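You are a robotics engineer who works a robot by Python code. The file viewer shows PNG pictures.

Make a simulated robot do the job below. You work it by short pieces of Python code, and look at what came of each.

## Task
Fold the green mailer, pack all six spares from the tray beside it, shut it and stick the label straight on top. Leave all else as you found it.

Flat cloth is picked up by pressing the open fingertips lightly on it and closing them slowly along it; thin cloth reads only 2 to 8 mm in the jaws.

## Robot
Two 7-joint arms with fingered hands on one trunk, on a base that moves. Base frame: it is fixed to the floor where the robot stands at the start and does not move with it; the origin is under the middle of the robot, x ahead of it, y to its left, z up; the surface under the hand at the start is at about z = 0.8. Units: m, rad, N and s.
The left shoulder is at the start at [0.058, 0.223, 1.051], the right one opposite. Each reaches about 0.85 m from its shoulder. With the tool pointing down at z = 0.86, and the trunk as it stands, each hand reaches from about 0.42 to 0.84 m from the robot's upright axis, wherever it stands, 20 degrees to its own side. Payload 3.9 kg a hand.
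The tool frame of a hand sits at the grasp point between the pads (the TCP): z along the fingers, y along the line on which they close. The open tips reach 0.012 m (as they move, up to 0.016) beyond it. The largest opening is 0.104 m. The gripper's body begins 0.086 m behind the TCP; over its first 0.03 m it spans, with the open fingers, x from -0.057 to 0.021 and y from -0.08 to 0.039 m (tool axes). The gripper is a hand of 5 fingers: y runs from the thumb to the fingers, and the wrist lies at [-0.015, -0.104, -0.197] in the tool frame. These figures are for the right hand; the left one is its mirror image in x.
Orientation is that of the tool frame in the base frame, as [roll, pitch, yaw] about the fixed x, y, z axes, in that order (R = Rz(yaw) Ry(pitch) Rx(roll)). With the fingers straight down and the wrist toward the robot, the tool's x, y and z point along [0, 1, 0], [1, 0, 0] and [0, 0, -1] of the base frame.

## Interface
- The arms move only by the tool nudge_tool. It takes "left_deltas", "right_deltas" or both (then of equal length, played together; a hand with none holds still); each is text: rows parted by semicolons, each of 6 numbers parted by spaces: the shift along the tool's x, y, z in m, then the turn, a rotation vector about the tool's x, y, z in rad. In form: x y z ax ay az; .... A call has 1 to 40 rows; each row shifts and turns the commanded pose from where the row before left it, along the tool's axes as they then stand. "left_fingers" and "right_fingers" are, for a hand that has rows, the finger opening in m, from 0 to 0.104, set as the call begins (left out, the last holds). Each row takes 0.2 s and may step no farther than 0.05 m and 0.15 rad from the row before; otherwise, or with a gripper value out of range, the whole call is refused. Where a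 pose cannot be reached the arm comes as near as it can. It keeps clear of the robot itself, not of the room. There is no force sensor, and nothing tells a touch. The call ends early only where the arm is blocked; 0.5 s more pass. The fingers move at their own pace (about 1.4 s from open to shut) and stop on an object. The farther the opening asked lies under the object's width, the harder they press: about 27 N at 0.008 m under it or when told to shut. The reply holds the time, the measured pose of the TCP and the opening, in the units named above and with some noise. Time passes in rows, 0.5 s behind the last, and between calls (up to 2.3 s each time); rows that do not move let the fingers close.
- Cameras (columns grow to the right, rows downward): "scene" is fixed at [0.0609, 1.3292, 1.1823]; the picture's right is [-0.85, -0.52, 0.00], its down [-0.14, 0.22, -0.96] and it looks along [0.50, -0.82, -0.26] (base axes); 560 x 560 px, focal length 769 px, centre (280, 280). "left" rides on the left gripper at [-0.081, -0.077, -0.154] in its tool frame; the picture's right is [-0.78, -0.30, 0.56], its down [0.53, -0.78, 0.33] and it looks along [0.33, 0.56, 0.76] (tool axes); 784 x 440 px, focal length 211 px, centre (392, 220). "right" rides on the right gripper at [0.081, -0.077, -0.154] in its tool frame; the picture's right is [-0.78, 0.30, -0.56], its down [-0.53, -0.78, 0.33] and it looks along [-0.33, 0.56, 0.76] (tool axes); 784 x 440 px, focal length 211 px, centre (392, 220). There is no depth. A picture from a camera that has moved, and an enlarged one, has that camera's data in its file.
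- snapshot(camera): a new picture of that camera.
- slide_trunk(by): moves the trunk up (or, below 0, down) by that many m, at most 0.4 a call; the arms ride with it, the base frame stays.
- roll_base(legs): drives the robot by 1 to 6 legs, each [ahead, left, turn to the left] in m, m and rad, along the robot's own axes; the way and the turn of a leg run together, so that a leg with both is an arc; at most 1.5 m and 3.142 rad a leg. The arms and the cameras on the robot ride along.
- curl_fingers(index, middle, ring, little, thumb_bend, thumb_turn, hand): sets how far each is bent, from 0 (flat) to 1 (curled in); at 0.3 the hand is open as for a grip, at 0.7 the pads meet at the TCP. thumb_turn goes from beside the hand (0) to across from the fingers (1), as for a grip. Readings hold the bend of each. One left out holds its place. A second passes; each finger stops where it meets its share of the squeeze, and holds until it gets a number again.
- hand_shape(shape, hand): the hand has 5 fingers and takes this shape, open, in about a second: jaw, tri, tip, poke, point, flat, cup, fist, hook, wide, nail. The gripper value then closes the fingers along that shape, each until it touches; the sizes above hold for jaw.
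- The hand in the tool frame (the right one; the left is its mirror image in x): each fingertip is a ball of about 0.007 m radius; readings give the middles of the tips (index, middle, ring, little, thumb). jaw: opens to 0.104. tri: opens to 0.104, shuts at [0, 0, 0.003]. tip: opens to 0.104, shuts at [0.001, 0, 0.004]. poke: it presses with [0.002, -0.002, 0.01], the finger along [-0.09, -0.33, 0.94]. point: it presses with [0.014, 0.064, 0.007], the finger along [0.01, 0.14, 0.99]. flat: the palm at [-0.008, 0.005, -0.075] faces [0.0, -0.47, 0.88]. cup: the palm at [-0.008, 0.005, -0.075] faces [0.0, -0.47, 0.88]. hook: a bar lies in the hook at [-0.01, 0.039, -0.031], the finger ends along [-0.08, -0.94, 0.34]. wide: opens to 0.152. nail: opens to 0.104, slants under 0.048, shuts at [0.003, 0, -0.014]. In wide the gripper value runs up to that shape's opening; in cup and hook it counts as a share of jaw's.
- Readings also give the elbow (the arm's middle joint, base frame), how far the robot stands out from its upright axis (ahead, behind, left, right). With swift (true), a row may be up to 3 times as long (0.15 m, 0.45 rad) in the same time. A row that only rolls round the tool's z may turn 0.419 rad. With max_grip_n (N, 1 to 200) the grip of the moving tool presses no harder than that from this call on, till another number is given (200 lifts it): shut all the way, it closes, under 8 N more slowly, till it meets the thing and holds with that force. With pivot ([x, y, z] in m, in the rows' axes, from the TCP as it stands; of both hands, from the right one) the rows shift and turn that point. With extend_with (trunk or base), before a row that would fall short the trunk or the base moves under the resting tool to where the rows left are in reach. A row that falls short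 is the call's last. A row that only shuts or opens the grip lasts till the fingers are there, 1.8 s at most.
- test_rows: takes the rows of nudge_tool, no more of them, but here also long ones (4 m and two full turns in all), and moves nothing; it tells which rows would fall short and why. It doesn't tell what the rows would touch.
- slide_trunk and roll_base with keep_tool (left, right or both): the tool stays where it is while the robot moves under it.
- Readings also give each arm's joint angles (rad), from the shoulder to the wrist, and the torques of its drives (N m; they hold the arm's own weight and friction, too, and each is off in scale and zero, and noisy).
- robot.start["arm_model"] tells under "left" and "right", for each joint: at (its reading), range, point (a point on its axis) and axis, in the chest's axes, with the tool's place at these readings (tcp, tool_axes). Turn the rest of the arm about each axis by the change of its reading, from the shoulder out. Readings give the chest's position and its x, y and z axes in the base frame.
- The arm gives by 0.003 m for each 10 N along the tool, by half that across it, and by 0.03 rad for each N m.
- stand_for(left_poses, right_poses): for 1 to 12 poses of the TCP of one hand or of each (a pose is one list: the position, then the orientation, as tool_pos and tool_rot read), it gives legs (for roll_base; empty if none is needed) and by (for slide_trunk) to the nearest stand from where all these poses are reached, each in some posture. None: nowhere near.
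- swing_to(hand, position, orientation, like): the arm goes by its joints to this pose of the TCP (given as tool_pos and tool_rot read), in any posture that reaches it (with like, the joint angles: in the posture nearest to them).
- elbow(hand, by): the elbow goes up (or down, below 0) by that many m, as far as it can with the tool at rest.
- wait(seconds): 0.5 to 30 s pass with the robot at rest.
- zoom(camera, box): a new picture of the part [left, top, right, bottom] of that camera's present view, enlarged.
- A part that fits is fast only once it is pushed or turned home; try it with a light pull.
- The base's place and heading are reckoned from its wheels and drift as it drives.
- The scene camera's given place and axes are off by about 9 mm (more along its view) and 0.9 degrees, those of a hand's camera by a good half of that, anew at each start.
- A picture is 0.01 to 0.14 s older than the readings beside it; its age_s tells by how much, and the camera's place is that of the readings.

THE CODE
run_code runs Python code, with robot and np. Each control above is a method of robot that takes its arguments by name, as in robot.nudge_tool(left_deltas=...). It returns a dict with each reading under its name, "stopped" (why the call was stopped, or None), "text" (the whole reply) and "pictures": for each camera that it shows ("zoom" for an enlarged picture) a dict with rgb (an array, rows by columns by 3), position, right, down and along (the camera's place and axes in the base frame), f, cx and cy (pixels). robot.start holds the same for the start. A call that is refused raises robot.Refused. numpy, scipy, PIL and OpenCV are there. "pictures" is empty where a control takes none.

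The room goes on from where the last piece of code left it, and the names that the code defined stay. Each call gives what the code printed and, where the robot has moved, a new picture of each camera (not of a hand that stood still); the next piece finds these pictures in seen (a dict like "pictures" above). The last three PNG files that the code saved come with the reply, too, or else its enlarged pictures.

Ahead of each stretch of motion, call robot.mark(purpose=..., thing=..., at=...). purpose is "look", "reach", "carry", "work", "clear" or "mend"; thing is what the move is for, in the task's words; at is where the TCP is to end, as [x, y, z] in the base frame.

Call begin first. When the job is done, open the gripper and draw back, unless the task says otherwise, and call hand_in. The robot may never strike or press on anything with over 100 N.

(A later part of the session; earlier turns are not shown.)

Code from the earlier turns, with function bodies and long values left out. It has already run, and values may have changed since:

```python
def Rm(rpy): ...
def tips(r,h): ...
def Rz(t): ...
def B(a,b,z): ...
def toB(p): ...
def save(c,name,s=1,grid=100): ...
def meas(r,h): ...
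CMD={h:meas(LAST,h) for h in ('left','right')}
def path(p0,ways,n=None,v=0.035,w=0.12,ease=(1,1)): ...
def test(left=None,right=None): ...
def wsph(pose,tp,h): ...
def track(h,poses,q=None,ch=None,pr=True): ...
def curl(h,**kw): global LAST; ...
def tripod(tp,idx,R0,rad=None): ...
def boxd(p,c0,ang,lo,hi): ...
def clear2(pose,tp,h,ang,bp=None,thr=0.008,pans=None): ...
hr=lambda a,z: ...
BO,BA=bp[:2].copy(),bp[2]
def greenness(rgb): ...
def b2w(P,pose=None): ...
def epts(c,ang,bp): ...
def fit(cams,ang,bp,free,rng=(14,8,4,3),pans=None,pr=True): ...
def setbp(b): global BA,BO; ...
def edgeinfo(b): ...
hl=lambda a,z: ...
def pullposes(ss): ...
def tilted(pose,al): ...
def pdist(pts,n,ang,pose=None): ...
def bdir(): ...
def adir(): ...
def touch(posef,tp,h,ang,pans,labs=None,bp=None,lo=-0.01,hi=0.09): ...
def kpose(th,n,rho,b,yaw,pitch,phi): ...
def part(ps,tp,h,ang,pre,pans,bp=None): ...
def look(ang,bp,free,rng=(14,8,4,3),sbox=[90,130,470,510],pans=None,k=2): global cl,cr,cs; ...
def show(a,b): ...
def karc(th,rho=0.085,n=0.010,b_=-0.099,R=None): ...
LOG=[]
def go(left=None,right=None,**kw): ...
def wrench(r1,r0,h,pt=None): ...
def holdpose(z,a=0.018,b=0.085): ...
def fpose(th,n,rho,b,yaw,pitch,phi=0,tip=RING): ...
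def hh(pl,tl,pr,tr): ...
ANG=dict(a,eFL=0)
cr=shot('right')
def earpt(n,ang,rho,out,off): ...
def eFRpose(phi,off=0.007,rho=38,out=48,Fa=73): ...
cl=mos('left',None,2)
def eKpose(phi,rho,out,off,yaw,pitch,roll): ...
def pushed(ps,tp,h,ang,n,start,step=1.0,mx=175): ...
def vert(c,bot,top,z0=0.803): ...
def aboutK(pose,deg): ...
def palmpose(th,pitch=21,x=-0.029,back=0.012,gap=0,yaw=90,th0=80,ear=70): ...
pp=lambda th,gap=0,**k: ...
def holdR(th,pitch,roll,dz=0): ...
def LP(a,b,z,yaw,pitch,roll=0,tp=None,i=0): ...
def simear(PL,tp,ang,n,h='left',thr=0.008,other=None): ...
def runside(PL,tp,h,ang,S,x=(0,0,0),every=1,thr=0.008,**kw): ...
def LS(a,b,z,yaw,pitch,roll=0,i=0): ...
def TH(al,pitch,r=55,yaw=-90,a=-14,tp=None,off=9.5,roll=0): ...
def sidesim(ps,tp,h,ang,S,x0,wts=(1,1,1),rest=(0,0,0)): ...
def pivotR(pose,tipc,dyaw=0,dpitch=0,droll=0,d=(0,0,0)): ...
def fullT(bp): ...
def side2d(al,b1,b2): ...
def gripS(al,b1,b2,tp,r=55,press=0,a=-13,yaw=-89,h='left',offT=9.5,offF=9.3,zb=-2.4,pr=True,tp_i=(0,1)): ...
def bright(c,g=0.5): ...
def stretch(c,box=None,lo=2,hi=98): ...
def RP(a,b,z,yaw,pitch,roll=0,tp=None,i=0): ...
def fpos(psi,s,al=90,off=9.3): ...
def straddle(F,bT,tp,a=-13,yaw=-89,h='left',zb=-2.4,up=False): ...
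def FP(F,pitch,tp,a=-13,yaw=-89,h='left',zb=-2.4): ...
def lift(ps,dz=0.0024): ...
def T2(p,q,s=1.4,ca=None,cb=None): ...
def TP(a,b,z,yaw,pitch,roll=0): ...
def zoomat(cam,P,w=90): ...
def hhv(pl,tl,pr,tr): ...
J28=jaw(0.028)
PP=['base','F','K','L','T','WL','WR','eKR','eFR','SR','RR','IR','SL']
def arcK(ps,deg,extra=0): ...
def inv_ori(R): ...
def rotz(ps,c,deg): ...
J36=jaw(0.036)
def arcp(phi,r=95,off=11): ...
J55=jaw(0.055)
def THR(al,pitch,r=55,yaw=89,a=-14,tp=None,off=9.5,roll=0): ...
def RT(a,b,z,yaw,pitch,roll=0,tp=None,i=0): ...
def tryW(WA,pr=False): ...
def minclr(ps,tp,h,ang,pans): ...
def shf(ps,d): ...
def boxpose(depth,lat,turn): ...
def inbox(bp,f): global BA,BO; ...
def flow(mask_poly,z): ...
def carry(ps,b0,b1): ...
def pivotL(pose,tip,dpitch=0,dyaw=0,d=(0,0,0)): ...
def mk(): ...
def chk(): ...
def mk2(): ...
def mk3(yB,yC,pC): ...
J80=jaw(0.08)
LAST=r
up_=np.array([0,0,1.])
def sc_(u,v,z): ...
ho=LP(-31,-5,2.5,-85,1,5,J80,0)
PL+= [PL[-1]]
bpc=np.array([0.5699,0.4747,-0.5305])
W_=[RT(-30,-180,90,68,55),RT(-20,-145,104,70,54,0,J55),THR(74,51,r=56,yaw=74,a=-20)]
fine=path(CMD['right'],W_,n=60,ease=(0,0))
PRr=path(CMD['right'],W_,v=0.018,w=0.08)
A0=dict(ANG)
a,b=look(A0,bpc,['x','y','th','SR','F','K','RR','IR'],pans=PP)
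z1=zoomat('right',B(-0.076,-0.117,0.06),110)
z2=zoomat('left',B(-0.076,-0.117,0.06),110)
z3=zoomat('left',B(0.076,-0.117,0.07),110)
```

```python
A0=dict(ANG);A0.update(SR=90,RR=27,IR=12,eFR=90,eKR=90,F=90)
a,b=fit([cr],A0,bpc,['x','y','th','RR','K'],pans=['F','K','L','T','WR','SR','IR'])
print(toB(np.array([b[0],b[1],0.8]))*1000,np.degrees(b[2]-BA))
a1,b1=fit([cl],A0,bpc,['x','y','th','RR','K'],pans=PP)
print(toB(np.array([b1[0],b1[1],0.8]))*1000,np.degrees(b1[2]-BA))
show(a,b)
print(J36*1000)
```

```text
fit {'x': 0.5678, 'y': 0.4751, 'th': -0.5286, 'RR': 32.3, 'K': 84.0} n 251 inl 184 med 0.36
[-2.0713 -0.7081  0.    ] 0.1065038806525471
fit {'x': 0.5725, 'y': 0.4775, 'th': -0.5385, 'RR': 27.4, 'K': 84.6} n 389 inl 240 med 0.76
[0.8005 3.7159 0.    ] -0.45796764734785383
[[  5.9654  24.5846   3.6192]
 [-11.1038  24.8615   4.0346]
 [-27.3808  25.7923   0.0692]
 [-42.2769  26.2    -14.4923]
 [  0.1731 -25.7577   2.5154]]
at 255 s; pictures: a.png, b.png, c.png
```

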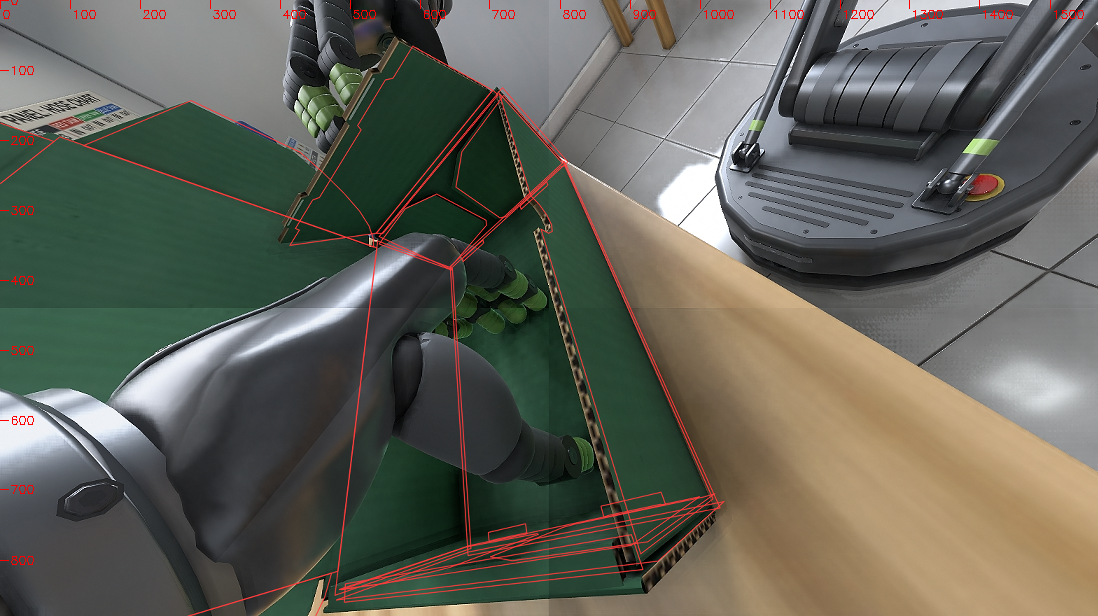

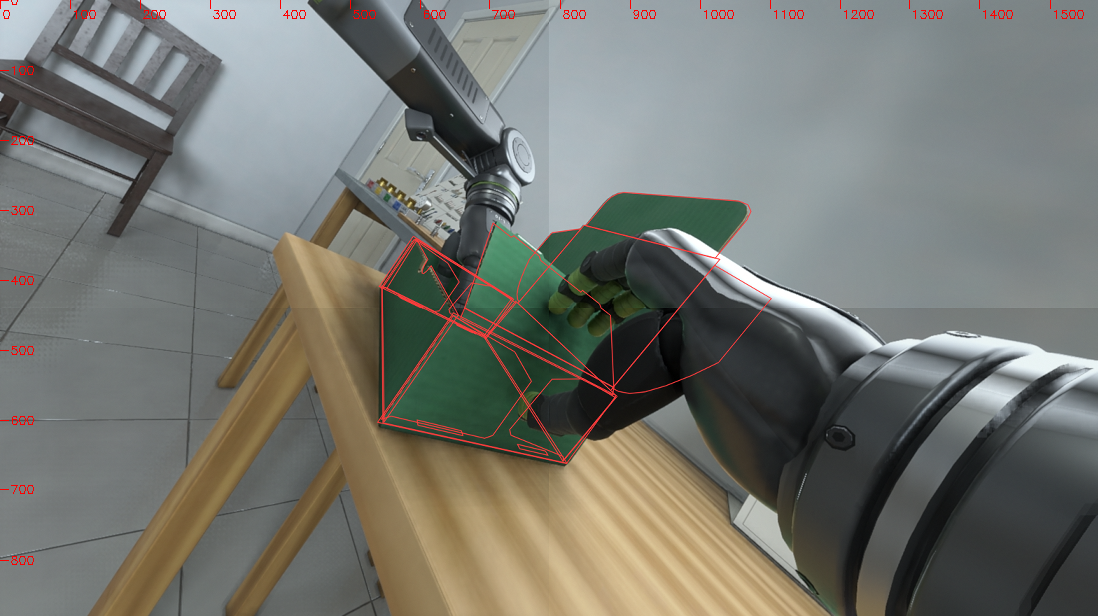

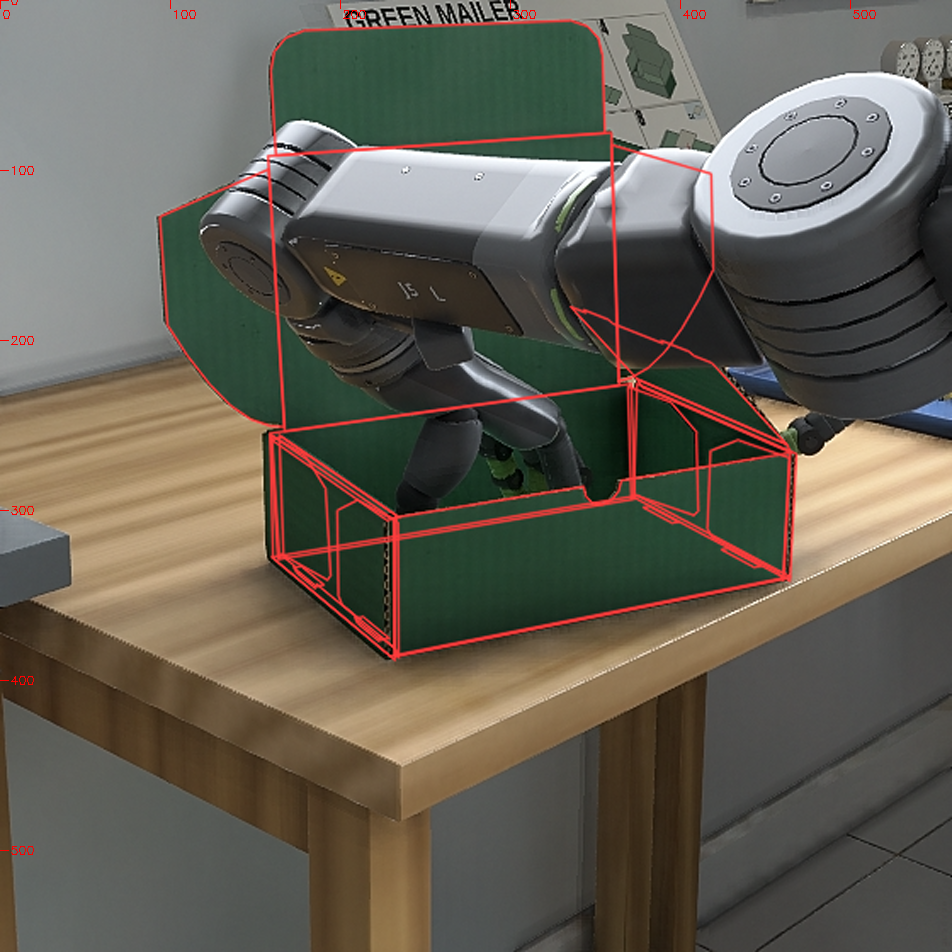

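```python
bpc=np.array([0.5678,0.4751,-0.5286]);setbp(bpc);ANG.update(SR=90,RR=28,IR=13,eFR=90,eKR=90,F=90)
kw=dict(h='right',zb=-1.0)
def FPr(F,pitch,yaw=89,a=-8,tp=J36): return shf(FP(F,pitch,tp,a=a,yaw=yaw,**kw),bdir()*0.0015)
WR_=[FPr(fpos(55,31),45,80,-6),FPr(fpos(72,29),37,86),FPr(fpos(90,27),32),FPr(fpos(105,27),25),FPr([82.5,67.5],20),FPr([81.3,57],14),FPr([80,44],8)]
fine=path(CMD['right'],WR_,n=70,ease=(0,0))
x=(90,28,13)
for i,ps in enumerate(fine):
    tp=J55+(J36-J55)*min(1,(i+1)/12)
    x,o,a_=sidesim(ps,tp,'right',ANG,'R',x,wts=(0.3,1,1.2),rest=(100,0,0))
    x[0]=min(x[0],90)
    if i%4==0 or i==len(fine)-1:
        t=toB(ps[0]+tp@ps[1].T)*1000
        print(t[0].round(0),t[4].round(0),np.round(x),o,[q for q in clear2(ps,tp,'right',a_,thr=0.01,pans=PP) if q[:2] not in('SR','RR','IR')],hh(CMD['left'],J80,ps,tp))
PRr=path(CMD['right'],WR_,v=0.012,w=0.08);print(len(PRr));test(right=PRr);qq=track('right',PRr)
```

```text
F [ 93.3 101.7] pitch 45 thumb [ -15.1 -128.9   66.9]
F [87.8 92.5] pitch 37 thumb [ -13.6 -128.6   63.1]
F [85.4 83.5] pitch 32 thumb [ -11.5 -128.8   57.8]
F [83.8 75.9] pitch 25 thumb [ -11.6 -130.1   55.8]
F [82.5 67.5] pitch 20 thumb [ -11.6 -130.3   51.5]
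F [81.3 57. ] pitch 14 thumb [ -11.6 -130.5   46.1]
F [80 44] pitch 8 thumb [ -11.6 -130.1   38.3]
[-12. -97. 105.] [ -18. -141.   54.] [90. 22.  8.] {} [] middle1-index3 81
[-13. -94. 105.] [ -17. -135.   59.] [90. -4. -4.] {'middle2': 'IR a0 r143 n-0 c-8.9', 'index2': 'IR a-18 r136 n-1 c-8.9', 'ring2': 'IR a18 r131 n-0 c-8.7', 'middle1': 'IR a-0 r147 n-2 c-8.6', 'index1': 'IR a-18 r140 n-4 c-7.4', 'ring3': 'IR a19 r123 n5 c-4.6', 'ring1': 'IR a15 r147 n-10 c-1.7', 'little3': 'IR a31 r117 n-9 c-0.6'} [] middle1-index3 78
[-14. -91. 103.] [ -16. -130.   63.] [89. -2. -1.] {'little2': 'IR a28 r139 n-2 c-8.8', 'index1': 'IR a-22 r146 n2 c-8.8', 'ring1': 'IR a13 r150 n1 c-5.9', 'little1': 'IR a26 r146 n-6 c-5.0', 'little3': 'IR a30 r129 n6 c-3.5', 'middle1': 'IR a-3 r153 n5 c-2.4'} ['eFR:thumb3- 5.6'] middle1-index3 75
[-15. -90. 101.] [ -15. -127.   66.] [90. -2. -1.] {'index1': 'IR a-21 r146 n2 c-8.8', 'little2': 'IR a28 r138 n-0 c-8.8', 'little1': 'IR a27 r145 n-5 c-6.5', 'ring1': 'IR a13 r150 n2 c-6.3', 'middle1': 'IR a-2 r152 n5 c-2.6', 'little3': 'IR a30 r127 n7 c-2.5', 'thumb3': 'SR a-15 r65 n-9 c-0.7'} ['eFR:thumb3- 3.8'] middle1-index3 73
[-15. -89.  99.] [ -15. -127.   66.] [90. -3. -2.] {'index1': 'IR a-21 r145 n2 c-8.9', 'little2': 'IR a28 r141 n-1 c-8.9', 'little1': 'IR a28 r144 n-4 c-7.8', 'ring1': 'IR a14 r149 n3 c-6.4', 'middle1': 'IR a-2 r151 n6 c-2.8', 'little3': 'IR a30 r126 n7 c-1.7'} ['eFR:thumb3- 3.5'] middle1-index3 71
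[-16. -87.  96.] [ -14. -127.   65.] [ 90. -12.  -9.] {'little1': 'IR a25 r155 n9 c-0.0', 'thumb3': 'SR a-14 r63 n-10 c-0.0'} ['eFR:thumb3- 3.0'] middle1-index3 68
[-16. -86.  93.] [ -14. -127.   63.] [ 90. -14. -11.] {'palm': 'IR a-23 r161 n7 c-0.0', 'thumb3': 'SR a-14 r62 n-10 c0.1'} ['eFR:thumb3- 2.7'] middle1-index3 66
[-17. -85.  89.] [ -13. -127.   61.] [ 90. -17. -13.] {'palm': 'IR a-21 r160 n8 c-0.0', 'thumb3': 'SR a-13 r60 n-10 c-0.0'} ['eFR:thumb3- 2.4'] middle1-index3 63
[-16. -84.  85.] [ -12. -127.   58.] [ 90. -19. -15.] {'palm': 'IR a25 r160 n10 c-0.0', 'thumb3': 'SR a-12 r57 n-10 c-0.0'} ['eFR:thumb3- 2.2'] middle1-index3 60
[-17. -84.  81.] [ -11. -128.   56.] [ 90. -21. -17.] {'thumb1': 'IR a-12 r153 n-16 c-0.0', 'palm': 'IR a25 r161 n10 c0.0'} ['eFR:thumb3- 2.5'] middle1-index3 58
[-17. -83.  78.] [ -12. -128.   56.] [ 90. -21. -17.] {'thumb1': 'IR a-12 r154 n-16 c-0.0', 'palm': 'IR a25 r161 n10 c0.0'} ['eFR:thumb3- 3.1'] middle1-index3 56
[-17. -82.  75.] [ -12. -129.   55.] [ 90. -21. -18.] {'thumb1': 'IR a-12 r154 n-16 c-0.0', 'palm': 'IR a25 r161 n11 c0.0'} ['eFR:thumb3- 3.5'] middle1-index3 54
[-17. -82.  71.] [ -12. -129.   53.] [ 90. -22. -18.] {'thumb1': 'IR a-12 r154 n-16 c0.0', 'palm': 'IR a-17 r159 n10 c0.0'} ['eFR:thumb3- 3.8'] middle1-index3 52
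[-17. -81.  66.] [ -12. -129.   50.] [73. -4. -3.] {'thumb1': 'IR a-12 r131 n0 c-15.3', 'thumb3': 'SR a-12 r58 n-0 c-8.4', 'thumb2': 'SR a-12 r69 n-7 c-4.9', 'palm': 'IR a21 r160 n6 c-4.0'} ['eFR:thumb3- 3.8'] middle1-middle2 49
[-17. -80.  62.] [ -12. -129.   48.] [74. -4. -3.] {'thumb1': 'IR a-12 r132 n2 c-15.3', 'thumb3': 'SR a-12 r56 n-2 c-8.4', 'palm': 'IR a21 r158 n7 c-5.4', 'thumb2': 'SR a-12 r68 n-8 c-3.7'} ['eFR:thumb3- 4.0'] middle1-middle2 45
[-17. -80.  57.] [ -12. -129.   45.] [75. -3. -3.] {'thumb1': 'IR a-12 r130 n2 c-15.3', 'thumb3': 'SR a-12 r49 n-1 c-8.2', 'palm': 'IR a21 r155 n7 c-6.7', 'thumb2': 'SR a-12 r65 n-9 c-2.5'} ['eFR:thumb3- 4.0'] middle1-middle2 42
[-17. -79.  51.] [ -12. -129.   42.] [76. -3. -2.] {'thumb1': 'IR a-12 r127 n2 c-15.3', 'palm': 'IR a-16 r152 n8 c-8.6', 'thumb3': 'SR a-12 r42 n-1 c-8.0', 'flange': 'IR a3 r175 n-12 c-2.4', 'thumb2': 'SR a-12 r63 n-10 c-1.5'} ['eFR:thumb3- 3.9'] middle1-middle2 39
[-17. -79.  45.] [ -12. -129.   38.] [77. -3. -2.] {'thumb1': 'IR a-12 r123 n2 c-15.3', 'palm': 'IR a-15 r153 n1 c-11.1', 'thumb3': 'SR a-12 r38 n-2 c-7.7', 'flange': 'IR a3 r172 n-11 c-6.0', 'thumb2': 'SR a-12 r59 n-11 c-0.6'} ['eFR:thumb3- 3.7'] middle1-middle2 36
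[-17. -79.  43.] [ -12. -129.   37.] [78. -3. -2.] {'thumb1': 'IR a-12 r122 n2 c-15.3', 'palm': 'IR a-15 r152 n1 c-12.1', 'thumb3': 'SR a-12 r37 n-2 c-7.3', 'flange': 'IR a3 r171 n-11 c-7.0', 'thumb2': 'SR a-12 r58 n-11 c-0.3'} ['eFR:thumb3- 3.6'] middle1-middle2 35
13
every row is in reach
right fingertips at the last pose, as now bent (base frame): [[0.518, 0.424, 0.845], [0.533, 0.415, 0.845], [0.546, 0.406, 0.849], [0.56, 0.398, 0.861], [0.487, 0.36, 0.836]]
right ik err 0.0000 margin 0.14 q [ 1.89  0.24 -2.42  1.46 -0.19  0.13  2.11] elbow [0.29 0.1  1.22] wrist [0.45 0.27 1.02]
at 255 s; pictures: scene
```

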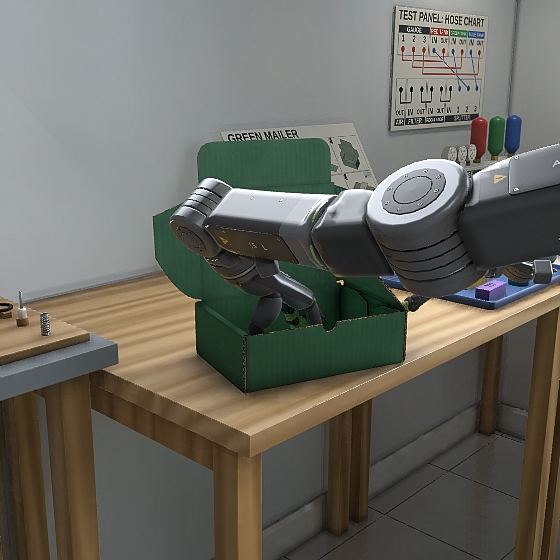

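```python
for i,r_ in enumerate(LOG):
    if 150<r_['time']<215:
        print(i,r_['time'],np.round(r_['left_tool_pos'],4),np.round(inv_ori(Rm(r_['left_tool_rot'])),0),r_['left_gripper_width'],r_['left_shape'],r_['left_bend'],'|',np.round(r_['right_tool_pos'],3),r_['right_gripper_width'])
```

```text
26 153.3 [0.5291 0.5117 0.8769] [-75.  39.   0.] 0.0408 jaw [0.54, 0.55, 0.55, 0.55, 0.54, 1.0] | [0.44  0.376 0.843] 0.0728
27 158.2 [0.525  0.5049 0.8313] [-74.   2.   0.] 0.0362 jaw [0.56, 0.57, 0.56, 0.56, 0.57, 1.0] | [0.441 0.376 0.84 ] 0.0696
28 161.4 [0.5309 0.5208 0.8199] [-74.   0.   0.] 0.026 jaw [0.73, 0.74, 0.73, 0.73, 0.58, 1.0] | [0.44  0.377 0.84 ] 0.0699
29 163.2 [0.5307 0.5294 0.8183] [-74.   4.  -0.] 0.0104 jaw [0.71, 0.7, 0.7, 0.69, 0.65, 1.0] | [0.44  0.376 0.84 ] 0.0693
30 164.7 [0.5314 0.5277 0.817 ] [-74.   1.   0.] 0.0124 jaw [0.7, 0.68, 0.68, 0.7, 0.65, 1.0] | [0.44  0.376 0.84 ] 0.0694
31 165.9 [0.5313 0.5276 0.817 ] [-74.   1.   0.] 0.0116 jaw [0.7, 0.68, 0.69, 0.7, 0.65, 1.0] | [0.446 0.375 0.845] 0.0694
32 168.7 [0.5316 0.5258 0.8155] [-74.   1.   0.] 0.0117 jaw [0.7, 0.68, 0.69, 0.7, 0.65, 1.0] | [0.465 0.534 0.879] 0.0279
33 170.4 [0.5315 0.5257 0.8153] [-74.   1.   0.] 0.0117 jaw [0.7, 0.68, 0.69, 0.7, 0.65, 1.0] | [0.468 0.53  0.866] 0.0271
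34 171.6 [0.5311 0.5257 0.8155] [-74.   1.   0.] 0.0116 jaw [0.7, 0.68, 0.69, 0.7, 0.65, 1.0] | [0.467 0.53  0.864] 0.0297
35 174.9 [0.5335 0.5266 0.832 ] [-74.   2.   0.] 0.0496 jaw [0.51, 0.51, 0.51, 0.51, 0.5, 1.0] | [0.469 0.53  0.866] 0.0294
36 178.6 [0.5029 0.2879 0.8458] [-74.  -0.  12.] 0.0882 jaw [0.35, 0.36, 0.36, 0.36, 0.37, 0.98] | [0.468 0.53  0.865] 0.028
37 181.3 [0.5065 0.2975 0.8365] [-73.   0.  19.] 0.027 jaw [0.52, 0.66, 0.66, 0.44, 0.6, 1.0] | [0.468 0.531 0.865] 0.0286
38 184.4 [0.5015 0.2984 0.8291] [-73.   0.  24.] 0.0003 fingers [0.69, 0.7, 0.71, 0.44, 0.75, 1.0] | [0.468 0.531 0.864] 0.0298
39 185.9 [0.4733 0.2968 0.8297] [-80.  -0.  24.] 0.0 fingers [0.69, 0.7, 0.71, 0.44, 0.74, 1.0] | [0.467 0.532 0.864] 0.0282
40 189.9 [0.456  0.32   0.8387] [-79.   6.  -0.] 0.0376 jaw [0.57, 0.56, 0.56, 0.56, 0.56, 1.0] | [0.468 0.533 0.866] 0.0275
41 192.4 [0.4569 0.32   0.8412] [-79.   6.  -0.] 0.0 fingers [0.72, 0.7, 0.71, 0.68, 0.69, 1.0] | [0.458 0.534 0.875] 0.0605
42 194.7 [0.458  0.3193 0.8385] [-79.   6.  -0.] 0.0 fingers [0.72, 0.71, 0.71, 0.68, 0.69, 1.0] | [0.382 0.54  0.875] 0.0605
43 199.1 [0.4908 0.3443 0.8126] [-94.   1.   0.] 0.1027 jaw [0.32, 0.3, 0.3, 0.3, 0.3, 0.97] | [0.38  0.539 0.875] 0.0605
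44 203.1 [0.4507 0.343  0.8175] [-91.   6.  -0.] 0.0946 jaw [0.31, 0.3, 0.3, 0.3, 0.38, 0.98] | [0.336 0.258 0.716] 0.0607
45 213.5 [0.4731 0.3383 0.8161] [-93.   6.   0.] 0.0981 jaw [0.31, 0.3, 0.3, 0.3, 0.33, 0.97] | [0.336 0.258 0.716] 0.0607
at 255 s; pictures: none, as the robot has not moved
```

```python
WR_=[FPr(fpos(55,31),45,80,-6),FPr(fpos(72,29),37,86),FPr(fpos(90,27),32),FPr(fpos(105,27),25),FPr([82.5,67.5],20),FPr([81.3,57],14),FPr([80.3,44],8),FPr([80,28],3)]
PRr=path(CMD['right'],WR_,v=0.012,w=0.08);print(len(PRr));test(right=PRr)
robot.mark(purpose="work",thing="right inner wall of the green mailer",at=PRr[-1][0].tolist())
go(right=PRr,right_fingers=0.036)
A0=dict(ANG);A0.update(SR=89,RR=85,IR=65)
a,b=look(A0,bpc,['x','y','th','SR','F','K','RR','IR'],pans=PP)
print(a,b)
```

```text
F [ 93.3 101.7] pitch 45 thumb [ -15.1 -128.9   66.9]
F [87.8 92.5] pitch 37 thumb [ -13.6 -128.6   63.1]
F [85.4 83.5] pitch 32 thumb [ -11.5 -128.8   57.8]
F [83.8 75.9] pitch 25 thumb [ -11.6 -130.1   55.8]
F [82.5 67.5] pitch 20 thumb [ -11.6 -130.3   51.5]
F [81.3 57. ] pitch 14 thumb [ -11.6 -130.5   46.1]
F [80.3 44. ] pitch 8 thumb [ -11.6 -130.4   38.3]
F [80 28] pitch 3 thumb [ -11.6 -130.4   26.7]
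14
every row is in reach
right fingertips at the last pose, as now bent (base frame): [[0.518, 0.424, 0.828], [0.533, 0.415, 0.828], [0.546, 0.406, 0.832], [0.561, 0.399, 0.844], [0.487, 0.36, 0.825]]
t 259.5 stopped None
left B [-22.8  39.3  14.2] err mm [ 4.3 -2.7  8.8] rot [0.007 0.003 0.   ] w 0.0776 q [ 1.26  0.23 -0.94  0.52  1.59 -1.56 -1.81] el [0.31 0.68 1.04]
   bend [0.39, 0.4, 0.4, 0.4, 0.4, 0.99] tipsB [[-24.4, -8.5, 10.4], [-7.8, -7.1, 11.2], [9.6, -5.0, 16.6], [23.1, -5.1, 32.9], [-26.9, 86.8, 10.7]]
right B [ -12.1 -103.6   32.1] err mm [-1.1 -0.3  2.6] rot [ 0.002 -0.     0.004] w 0.0348 q [ 1.87  0.22 -2.41  1.42 -0.64  0.2   2.55] el [0.29 0.11 1.21]
   bend [0.56, 0.56, 0.56, 0.56, 0.56, 1.0] tipsB [[-17.7, -78.6, 29.5], [-0.6, -79.2, 29.9], [15.6, -78.1, 32.7], [31.9, -77.0, 45.3], [-12.6, -129.8, 28.1]]
EXTRA ["right joints allow a turn about the tool's z of: [0.0, -1.222]"]
fit {'x': 0.5697, 'y': 0.475, 'th': -0.5331, 'SR': 92.1, 'F': 90.3, 'K': 84.8, 'RR': 39.1, 'IR': 114.4} n 1096 inl 638 med 0.78
centre depth 119.1 lateral -209.4 turn vs table -18.7
{'K': np.float64(84.82098916116924), 'WR': 12, 'L': 0, 'T': np.float64(0.11630386238499771), 'F': np.float64(90.25787859160793), 'eFL': 90, 'eFR': 90, 'eKR': 90, 'eKL': 90, 'SL': 90, 'RL': 86, 'IL': 94, 'SR': np.float64(92.07368112593646), 'RR': np.float64(39.07159771475946), 'IR': np.float64(114.360101425024)} [ 0.5697  0.475  -0.5331]
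at 259 s; pictures: scene, right, left, a.png, b.png, c.png
```

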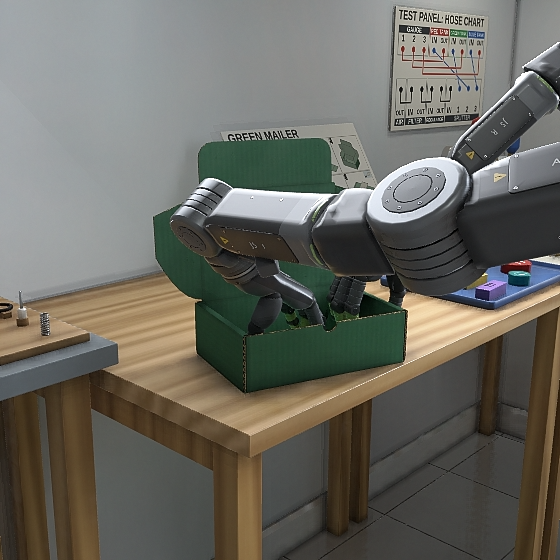

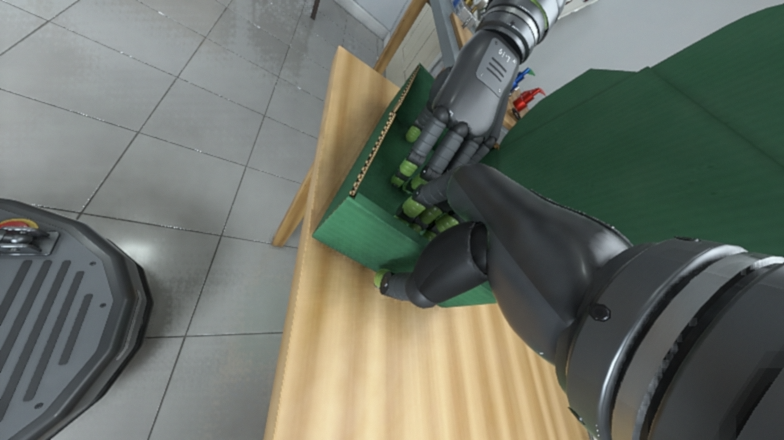

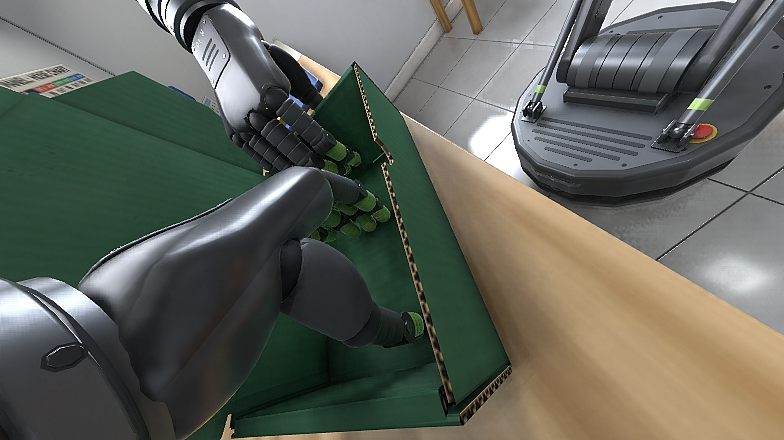

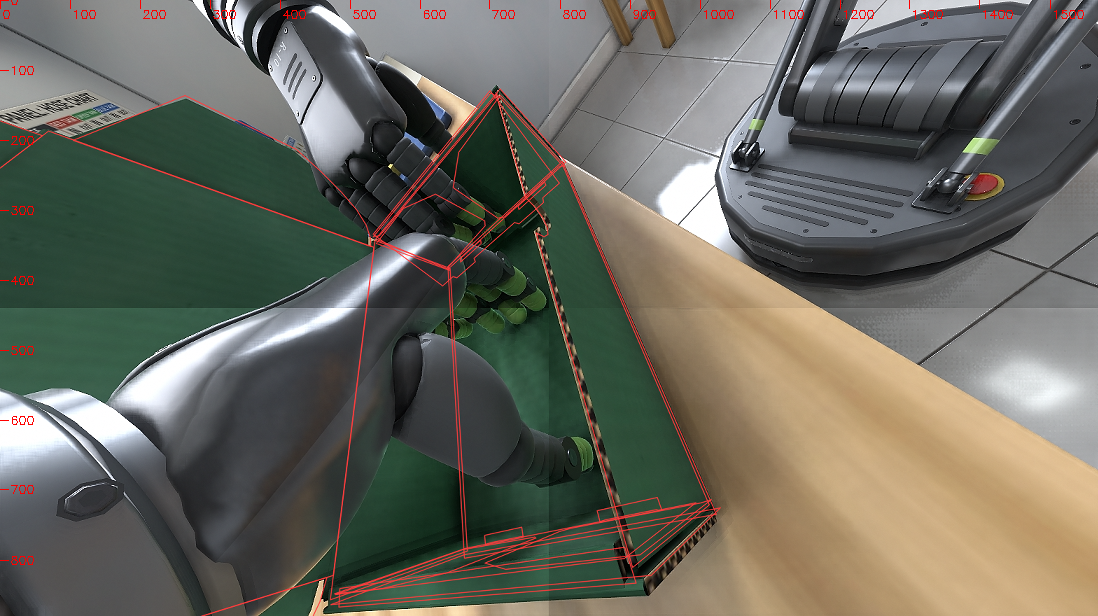

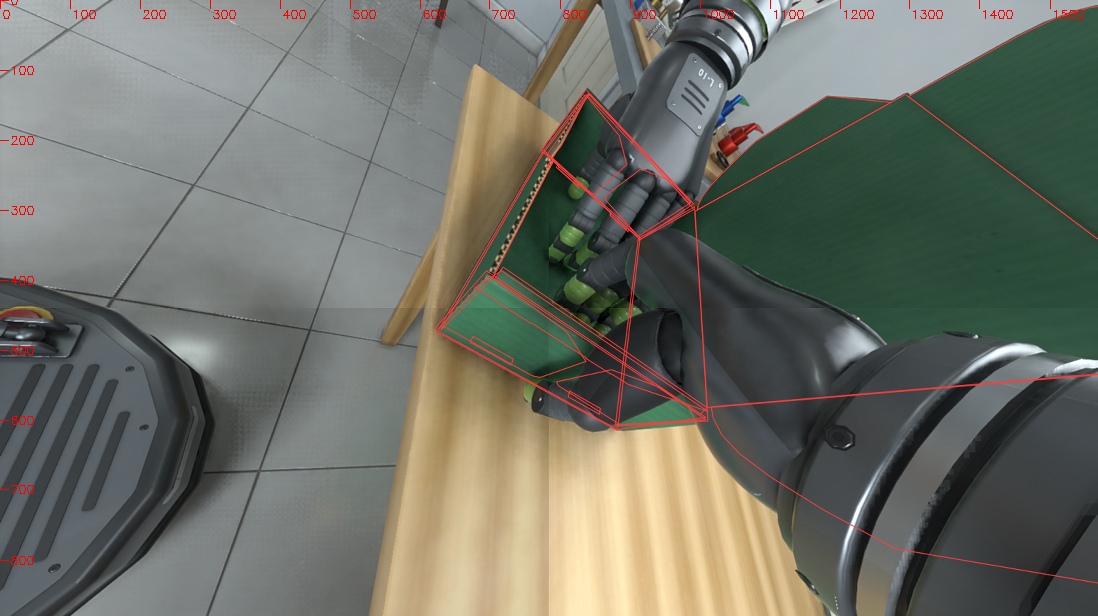

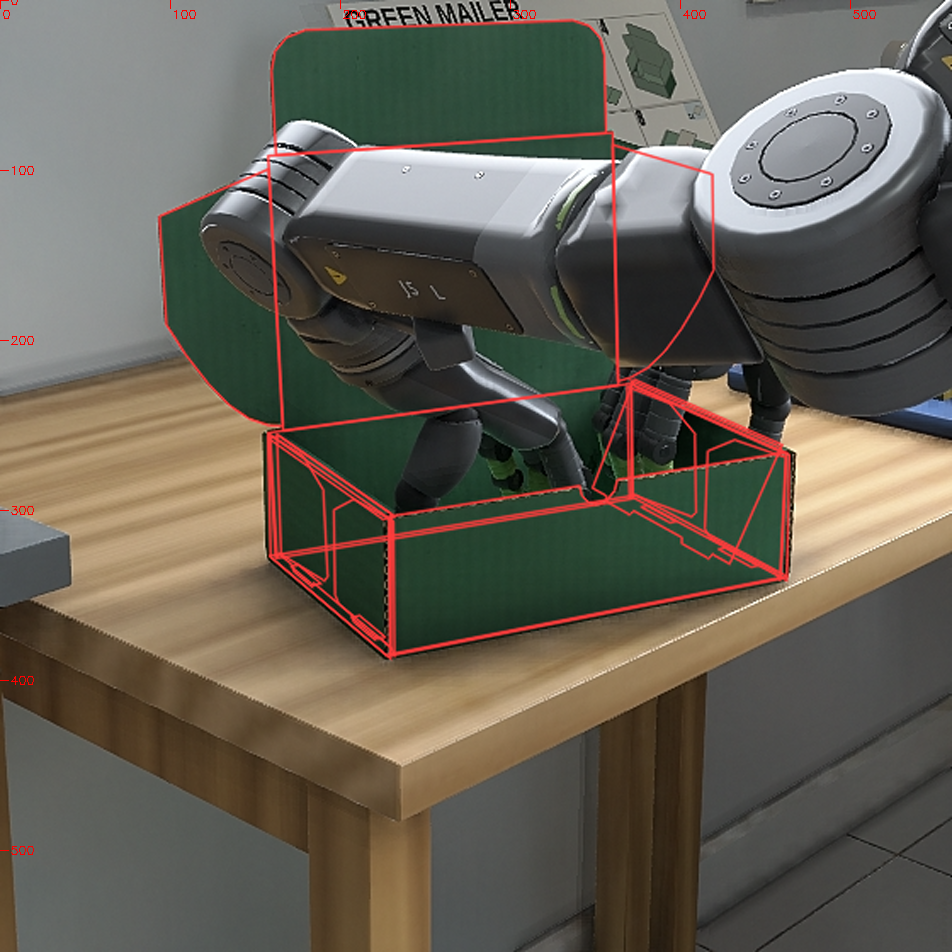

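```python
Wsq=[TP(-11,-107,19,89,2),TP(-11,-116.5,16,89,1)]
PRr=path(CMD['right'],Wsq,n=5,ease=(0,1));PRr+=[PRr[-1]]*4
test(right=PRr)
robot.mark(purpose="work",thing="right inner wall of the green mailer",at=PRr[-1][0].tolist())
go(right=PRr,right_fingers=0.0)
z1=zoomat('right',B(-0.066,-0.115,0.06),110);save(bright(z1,0.7),'a.png',1)
z2=zoomat('left',B(-0.056,-0.112,0.04),130);save(bright(z2,0.6),'b.png',1)
z3=zoomat('scene',B(-0.02,-0.115,0.05),110);save(bright(z3,0.6),'c.png',1)
```

```text
every row is in reach
right fingertips at the last pose, as now bent (base frame): [[0.507, 0.404, 0.813], [0.521, 0.395, 0.813], [0.535, 0.387, 0.817], [0.55, 0.38, 0.829], [0.485, 0.357, 0.813]]
t 261.5 stopped None
left B [-22.7  39.2  14.1] err mm [ 4.4 -2.8  8.7] rot [0.007 0.003 0.   ] w 0.078 q [ 1.26  0.23 -0.93  0.52  1.59 -1.57 -1.81] el [0.31 0.68 1.04]
   bend [0.4, 0.4, 0.4, 0.4, 0.4, 0.99] tipsB [[-24.0, -7.3, 10.6], [-7.7, -7.2, 11.1], [9.8, -5.0, 16.5], [23.2, -5.1, 32.8], [-26.8, 86.8, 10.6]]
right B [ -11.9 -117.3   16.2] err mm [-0.9 -0.8  0.2] rot [-0.008  0.001  0.001] w 0.0148 q [ 1.86  0.22 -2.43  1.43 -0.64  0.2   2.54] el [0.29 0.12 1.21]
   bend [0.66, 0.65, 0.64, 0.65, 0.67, 1.0] tipsB [[-17.7, -103.6, 13.2], [-0.6, -102.2, 14.7], [15.2, -101.6, 17.6], [30.2, -102.1, 28.4], [-13.0, -121.6, 15.7]]
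EXTRA ["right joints allow a turn about the tool's z of: [0.0, -1.396]"]
at 262 s; pictures: scene, right, a.png, b.png, c.png
```

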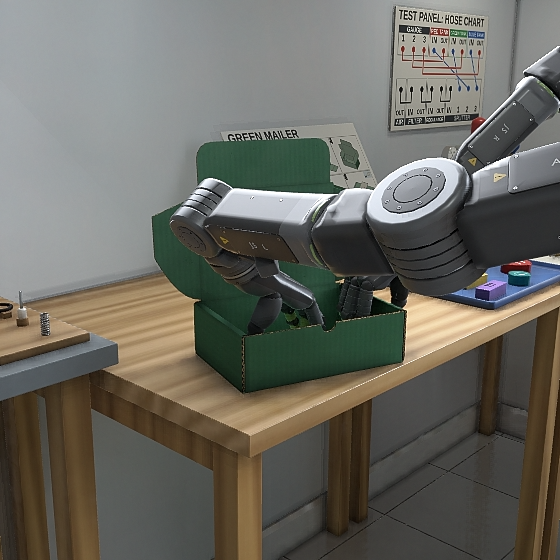

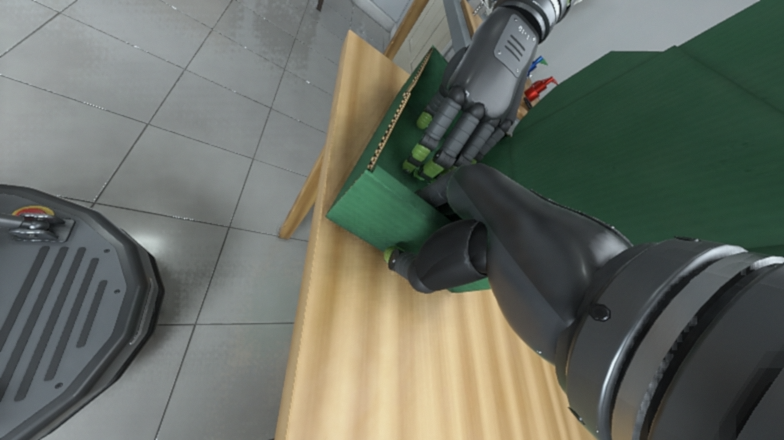

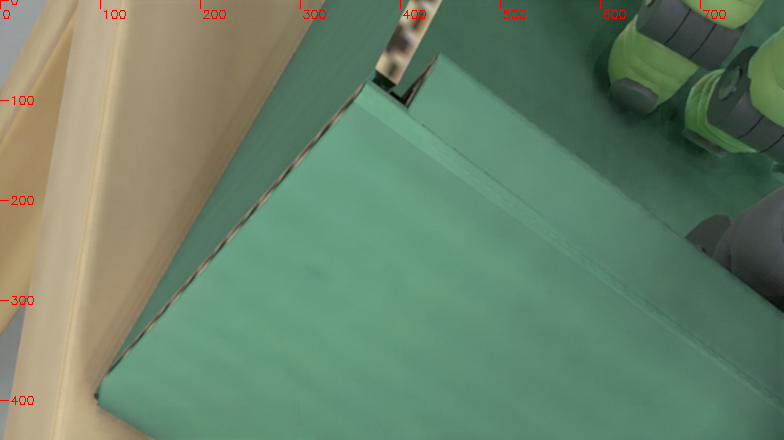

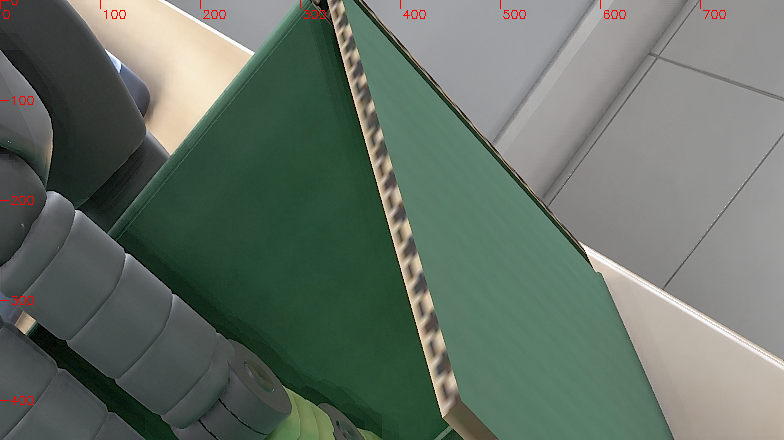

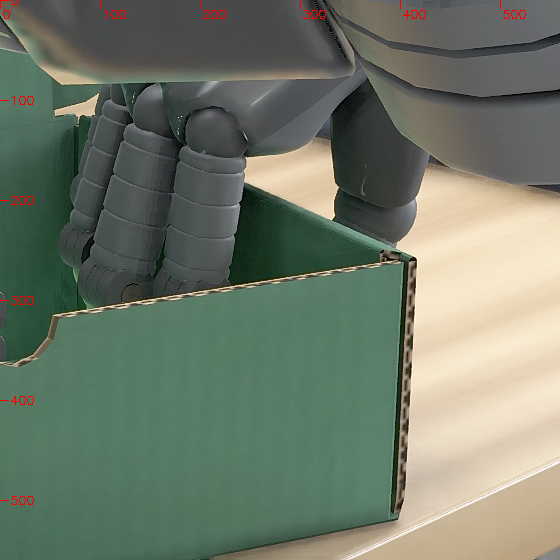

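```python
r_=robot.snapshot(camera='right');print(r_['text'])
z1=zoomat('scene',B(-0.076,-0.113,0.07),45);save(bright(z1,0.6),'a.png',1.4)
z2=zoomat('scene',B(-0.076,0.115,0.07),55);save(bright(z2,0.6),'b.png',1.4)
z3=zoomat('left',B(-0.04,-0.108,0.004),110);save(bright(z3,0.5),'c.png',1.4)
```

```text
taken
at 262 s; pictures: a.png, b.png, c.png
```

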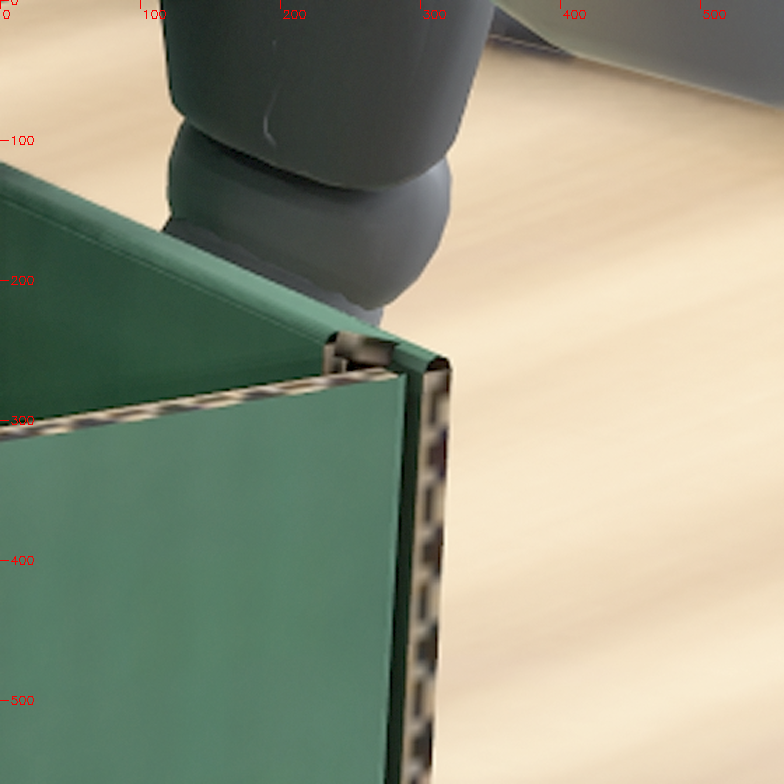

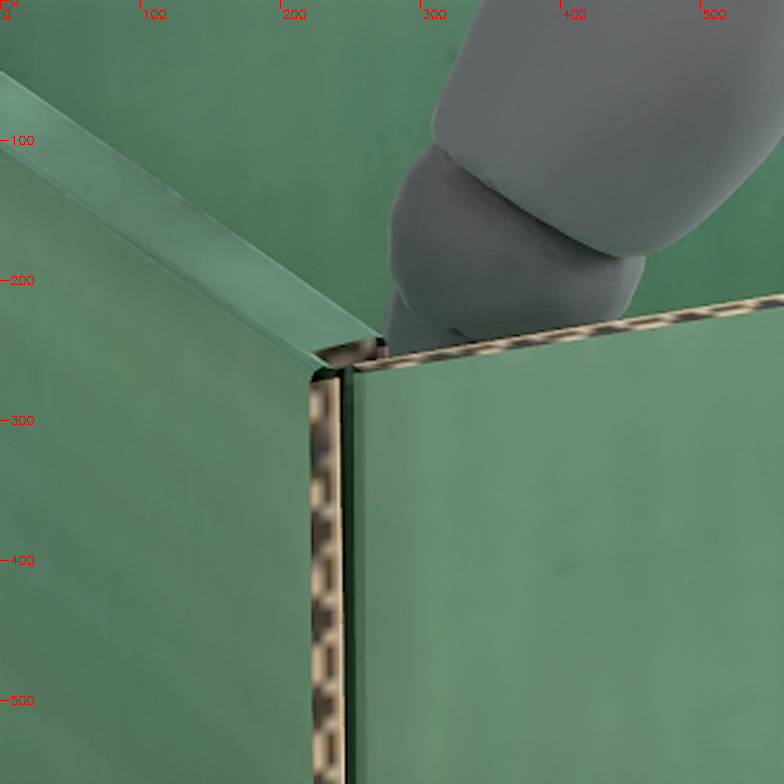

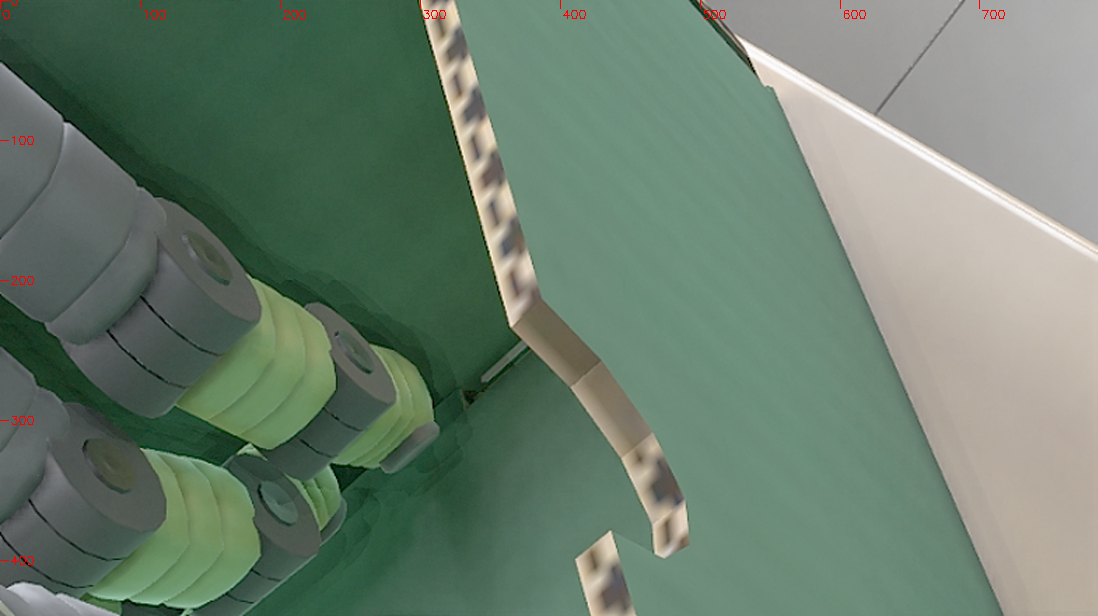

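```python
for i in (31,32,33,34):
    r_=LOG[i];ml=meas(r_,'left');mr=meas(r_,'right')
    ang=np.arctan2(ml[1][1,1],ml[1][0,1])+np.radians(89)
    Rr_=Rz(-ang)
    print(i,np.degrees(ang),inv_ori(Rz(BA-ang)@mr[1]),((tips(r_,'right')-ml[0])@Rr_.T*1000+[-11,116,16]).round(0).tolist())
mR=meas(LAST,'right');TRc=(tips(LAST,'right')-mR[0])@mR[1]
p,rad,l=wsph(mR,TRc,'right');pb=toB(p)*1000
for n in sorted(set(l)):
    k=l==n;print(n,pb[k].mean(0).round(0),(rad[k].mean()*1000).round(0),k.sum(),pb[k][:,0].min().round(0))
```

```text
31 -15.385502259806533 [ 11. -36.  -0.] [[-16.0, -41.0, 10.0], [-10.0, -57.0, 9.0], [-2.0, -71.0, 9.0], [10.0, -85.0, 26.0], [-80.0, -55.0, 63.0]]
32 -15.500552359995252 [19. 50. -0.] [[-63.0, 117.0, 94.0], [-58.0, 100.0, 93.0], [-54.0, 85.0, 98.0], [-58.0, 66.0, 105.0], [-89.0, 102.0, 60.0]]
33 -15.500552359995252 [19. 50.  0.] [[-58.0, 114.0, 82.0], [-54.0, 98.0, 80.0], [-50.0, 82.0, 85.0], [-54.0, 63.0, 92.0], [-83.0, 100.0, 47.0]]
34 -15.500552359995252 [19. 51.  0.] [[-59.0, 115.0, 80.0], [-55.0, 98.0, 78.0], [-52.0, 82.0, 82.0], [-56.0, 63.0, 89.0], [-86.0, 100.0, 46.0]]
camera [ -77. -203.  178.] 24.0 5 -101.0
flange [   2. -185.  158.] 36.0 4 2.0
index1 [-19. -88.  72.] 10.0 12 -19.0
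index2 [-18. -89.  38.] 9.0 7 -18.0
index3 [-18. -99.  19.] 8.0 4 -18.0
little1 [ 29. -95.  81.] 10.0 10 29.0
little2 [ 30. -95.  53.] 9.0 6 30.0
little3 [ 30. -99.  35.] 8.0 4 30.0
middle1 [ -1. -79.  75.] 10.0 13 -1.0
middle2 [ -1. -81.  38.] 9.0 8 -1.0
middle3 [ -1. -95.  20.] 8.0 5 -1.0
palm [   3. -130.  115.] 15.0 40 -19.0
ring1 [ 15. -83.  75.] 10.0 12 15.0
ring2 [ 15. -83.  40.] 9.0 8 15.0
ring3 [ 15. -95.  22.] 8.0 5 15.0
thumb1 [ -13. -149.   83.] 15.0 10 -13.0
thumb2 [ -13. -142.   49.] 10.0 9 -13.0
thumb3 [ -13. -128.   25.] 8.0 6 -13.0
wrist [   1. -227.  211.] 58.0 2 1.0
at 262 s; pictures: none, as the robot has not moved
```

```python
a,b=look(dict(ANG,SR=90,RR=72,IR=108),bpc,['x','y','th','F','K'],pans=['F','K','L','T','WL','WR','SR','SL']);print(a,b)
bL=fit([cl],a,b,['x','y','th','K'],pans=['F','K','L','T','WL','WR','SR','SL'])[1]
bR=fit([cr],a,b,['x','y','th','K'],pans=['F','K','L','T','WL','WR','SR','SL'])[1]
bpc=np.array(b);setbp(bpc);ANG.update(SR=90,RR=75,IR=105,F=90,K=84.5)
prs=LP(-60,-113.5,76,-19,50,0,J28,0)
ways=[shf(CMD['left'],up_*0.05),TP(-45,15,105,-72,12,3),LP(-62,-70,128,-35,42,0,J28,0),LP(-61,-112,112,-19,50,0,J28,0),LP(-60,-113.5,92,-19,50,0,J28,0)]
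PL=path(CMD['left'],ways,v=0.035,w=0.13);print(len(PL))
for i,ps in enumerate(PL+[prs]):
    tp=J80+(J28-J80)*min(1,(i+1)/4)
    print((toB(ps[0])*1000).round(0),clear2(ps,tp,'left',ANG,thr=0.012,pans=PP),hh(ps,tp,mR,TRc))
test(left=PL+[prs]);qq=track('left',PL+[prs])
```

```text
fit {'x': 0.5716, 'y': 0.476, 'th': -0.5328, 'F': 89.1, 'K': 84.7} n 695 inl 495 med 0.52
centre depth 120.8 lateral -208.0 turn vs table -18.7
{'K': np.float64(84.73718674027356), 'WR': 12, 'L': 0, 'T': np.float64(0.11630386238499771), 'F': np.float64(89.14842656268178), 'eFL': 90, 'eFR': 90, 'eKR': 90, 'eKL': 90, 'SL': 90, 'RL': 86, 'IL': 94, 'SR': 90, 'RR': 72, 'IR': 108} [ 0.5716  0.476  -0.5328]
fit {'x': 0.5725, 'y': 0.4769, 'th': -0.5365, 'K': 84.4} n 237 inl 163 med 0.41
fit {'x': 0.5712, 'y': 0.4766, 'th': -0.536, 'K': 84.7} n 133 inl 107 med 0.4
15
[-30.  39.  22.] ['base:index3+ 8.6', 'table:index3 11.3'] middle1-middle1 43
[-30.  39.  50.] [] middle1-middle1 51
[-33.  34.  78.] [] middle1-middle1 59
[-41.  21. 100.] [] middle2-palm 63
[-48.  10. 107.] [] middle2-palm 59
[-53.   0. 110.] [] middle2-palm 56
[-58. -10. 113.] [] middle2-palm 54
[-62. -20. 115.] [] index3-palm 50
[-66. -30. 116.] [] index3-palm 45
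[-70. -42. 117.] [] index3-palm 41
[-73. -55. 117.] [] index3-palm 37
[-75. -75. 114.] [] middle3-palm 29
[-75. -96. 105.] ['F:thumb3- 9.2'] middle3-palm 19
[ -74. -102.   92.] ['F:thumb3- -0.4', 'eFR:thumb3+ 10.5', 'RR:thumb3+ 10.2', 'IR:thumb3- 9.3'] middle3-palm 13
[ -73. -103.   79.] ['F:thumb3- -1.1', 'eFR:thumb3+ 9.4', 'SR:thumb3+ 11.3', 'RR:index3- 8.7', 'IR:thumb3- 8.8'] middle3-palm 11
[ -73. -103.   63.] ['F:thumb3- -1.1', 'eFR:index3+ -0.9', 'SR:index3+ -2.8', 'RR:index3- -7.1', 'IR:index3+ -5.8'] middle2-palm 11
every row is in reach
left fingertips at the last pose, as now bent (base frame): [[0.473, 0.394, 0.897], [0.487, 0.404, 0.898], [0.498, 0.418, 0.901], [0.503, 0.435, 0.91], [0.438, 0.444, 0.826]]
left ik err 0.0000 margin 0.40 q [ 0.3   0.58 -0.62  1.89  1.09 -0.23 -0.47] elbow [0.1  0.8  0.88] wrist [0.33 0.6  0.91]
at 262 s; pictures: scene, a.png, b.png, c.png
```

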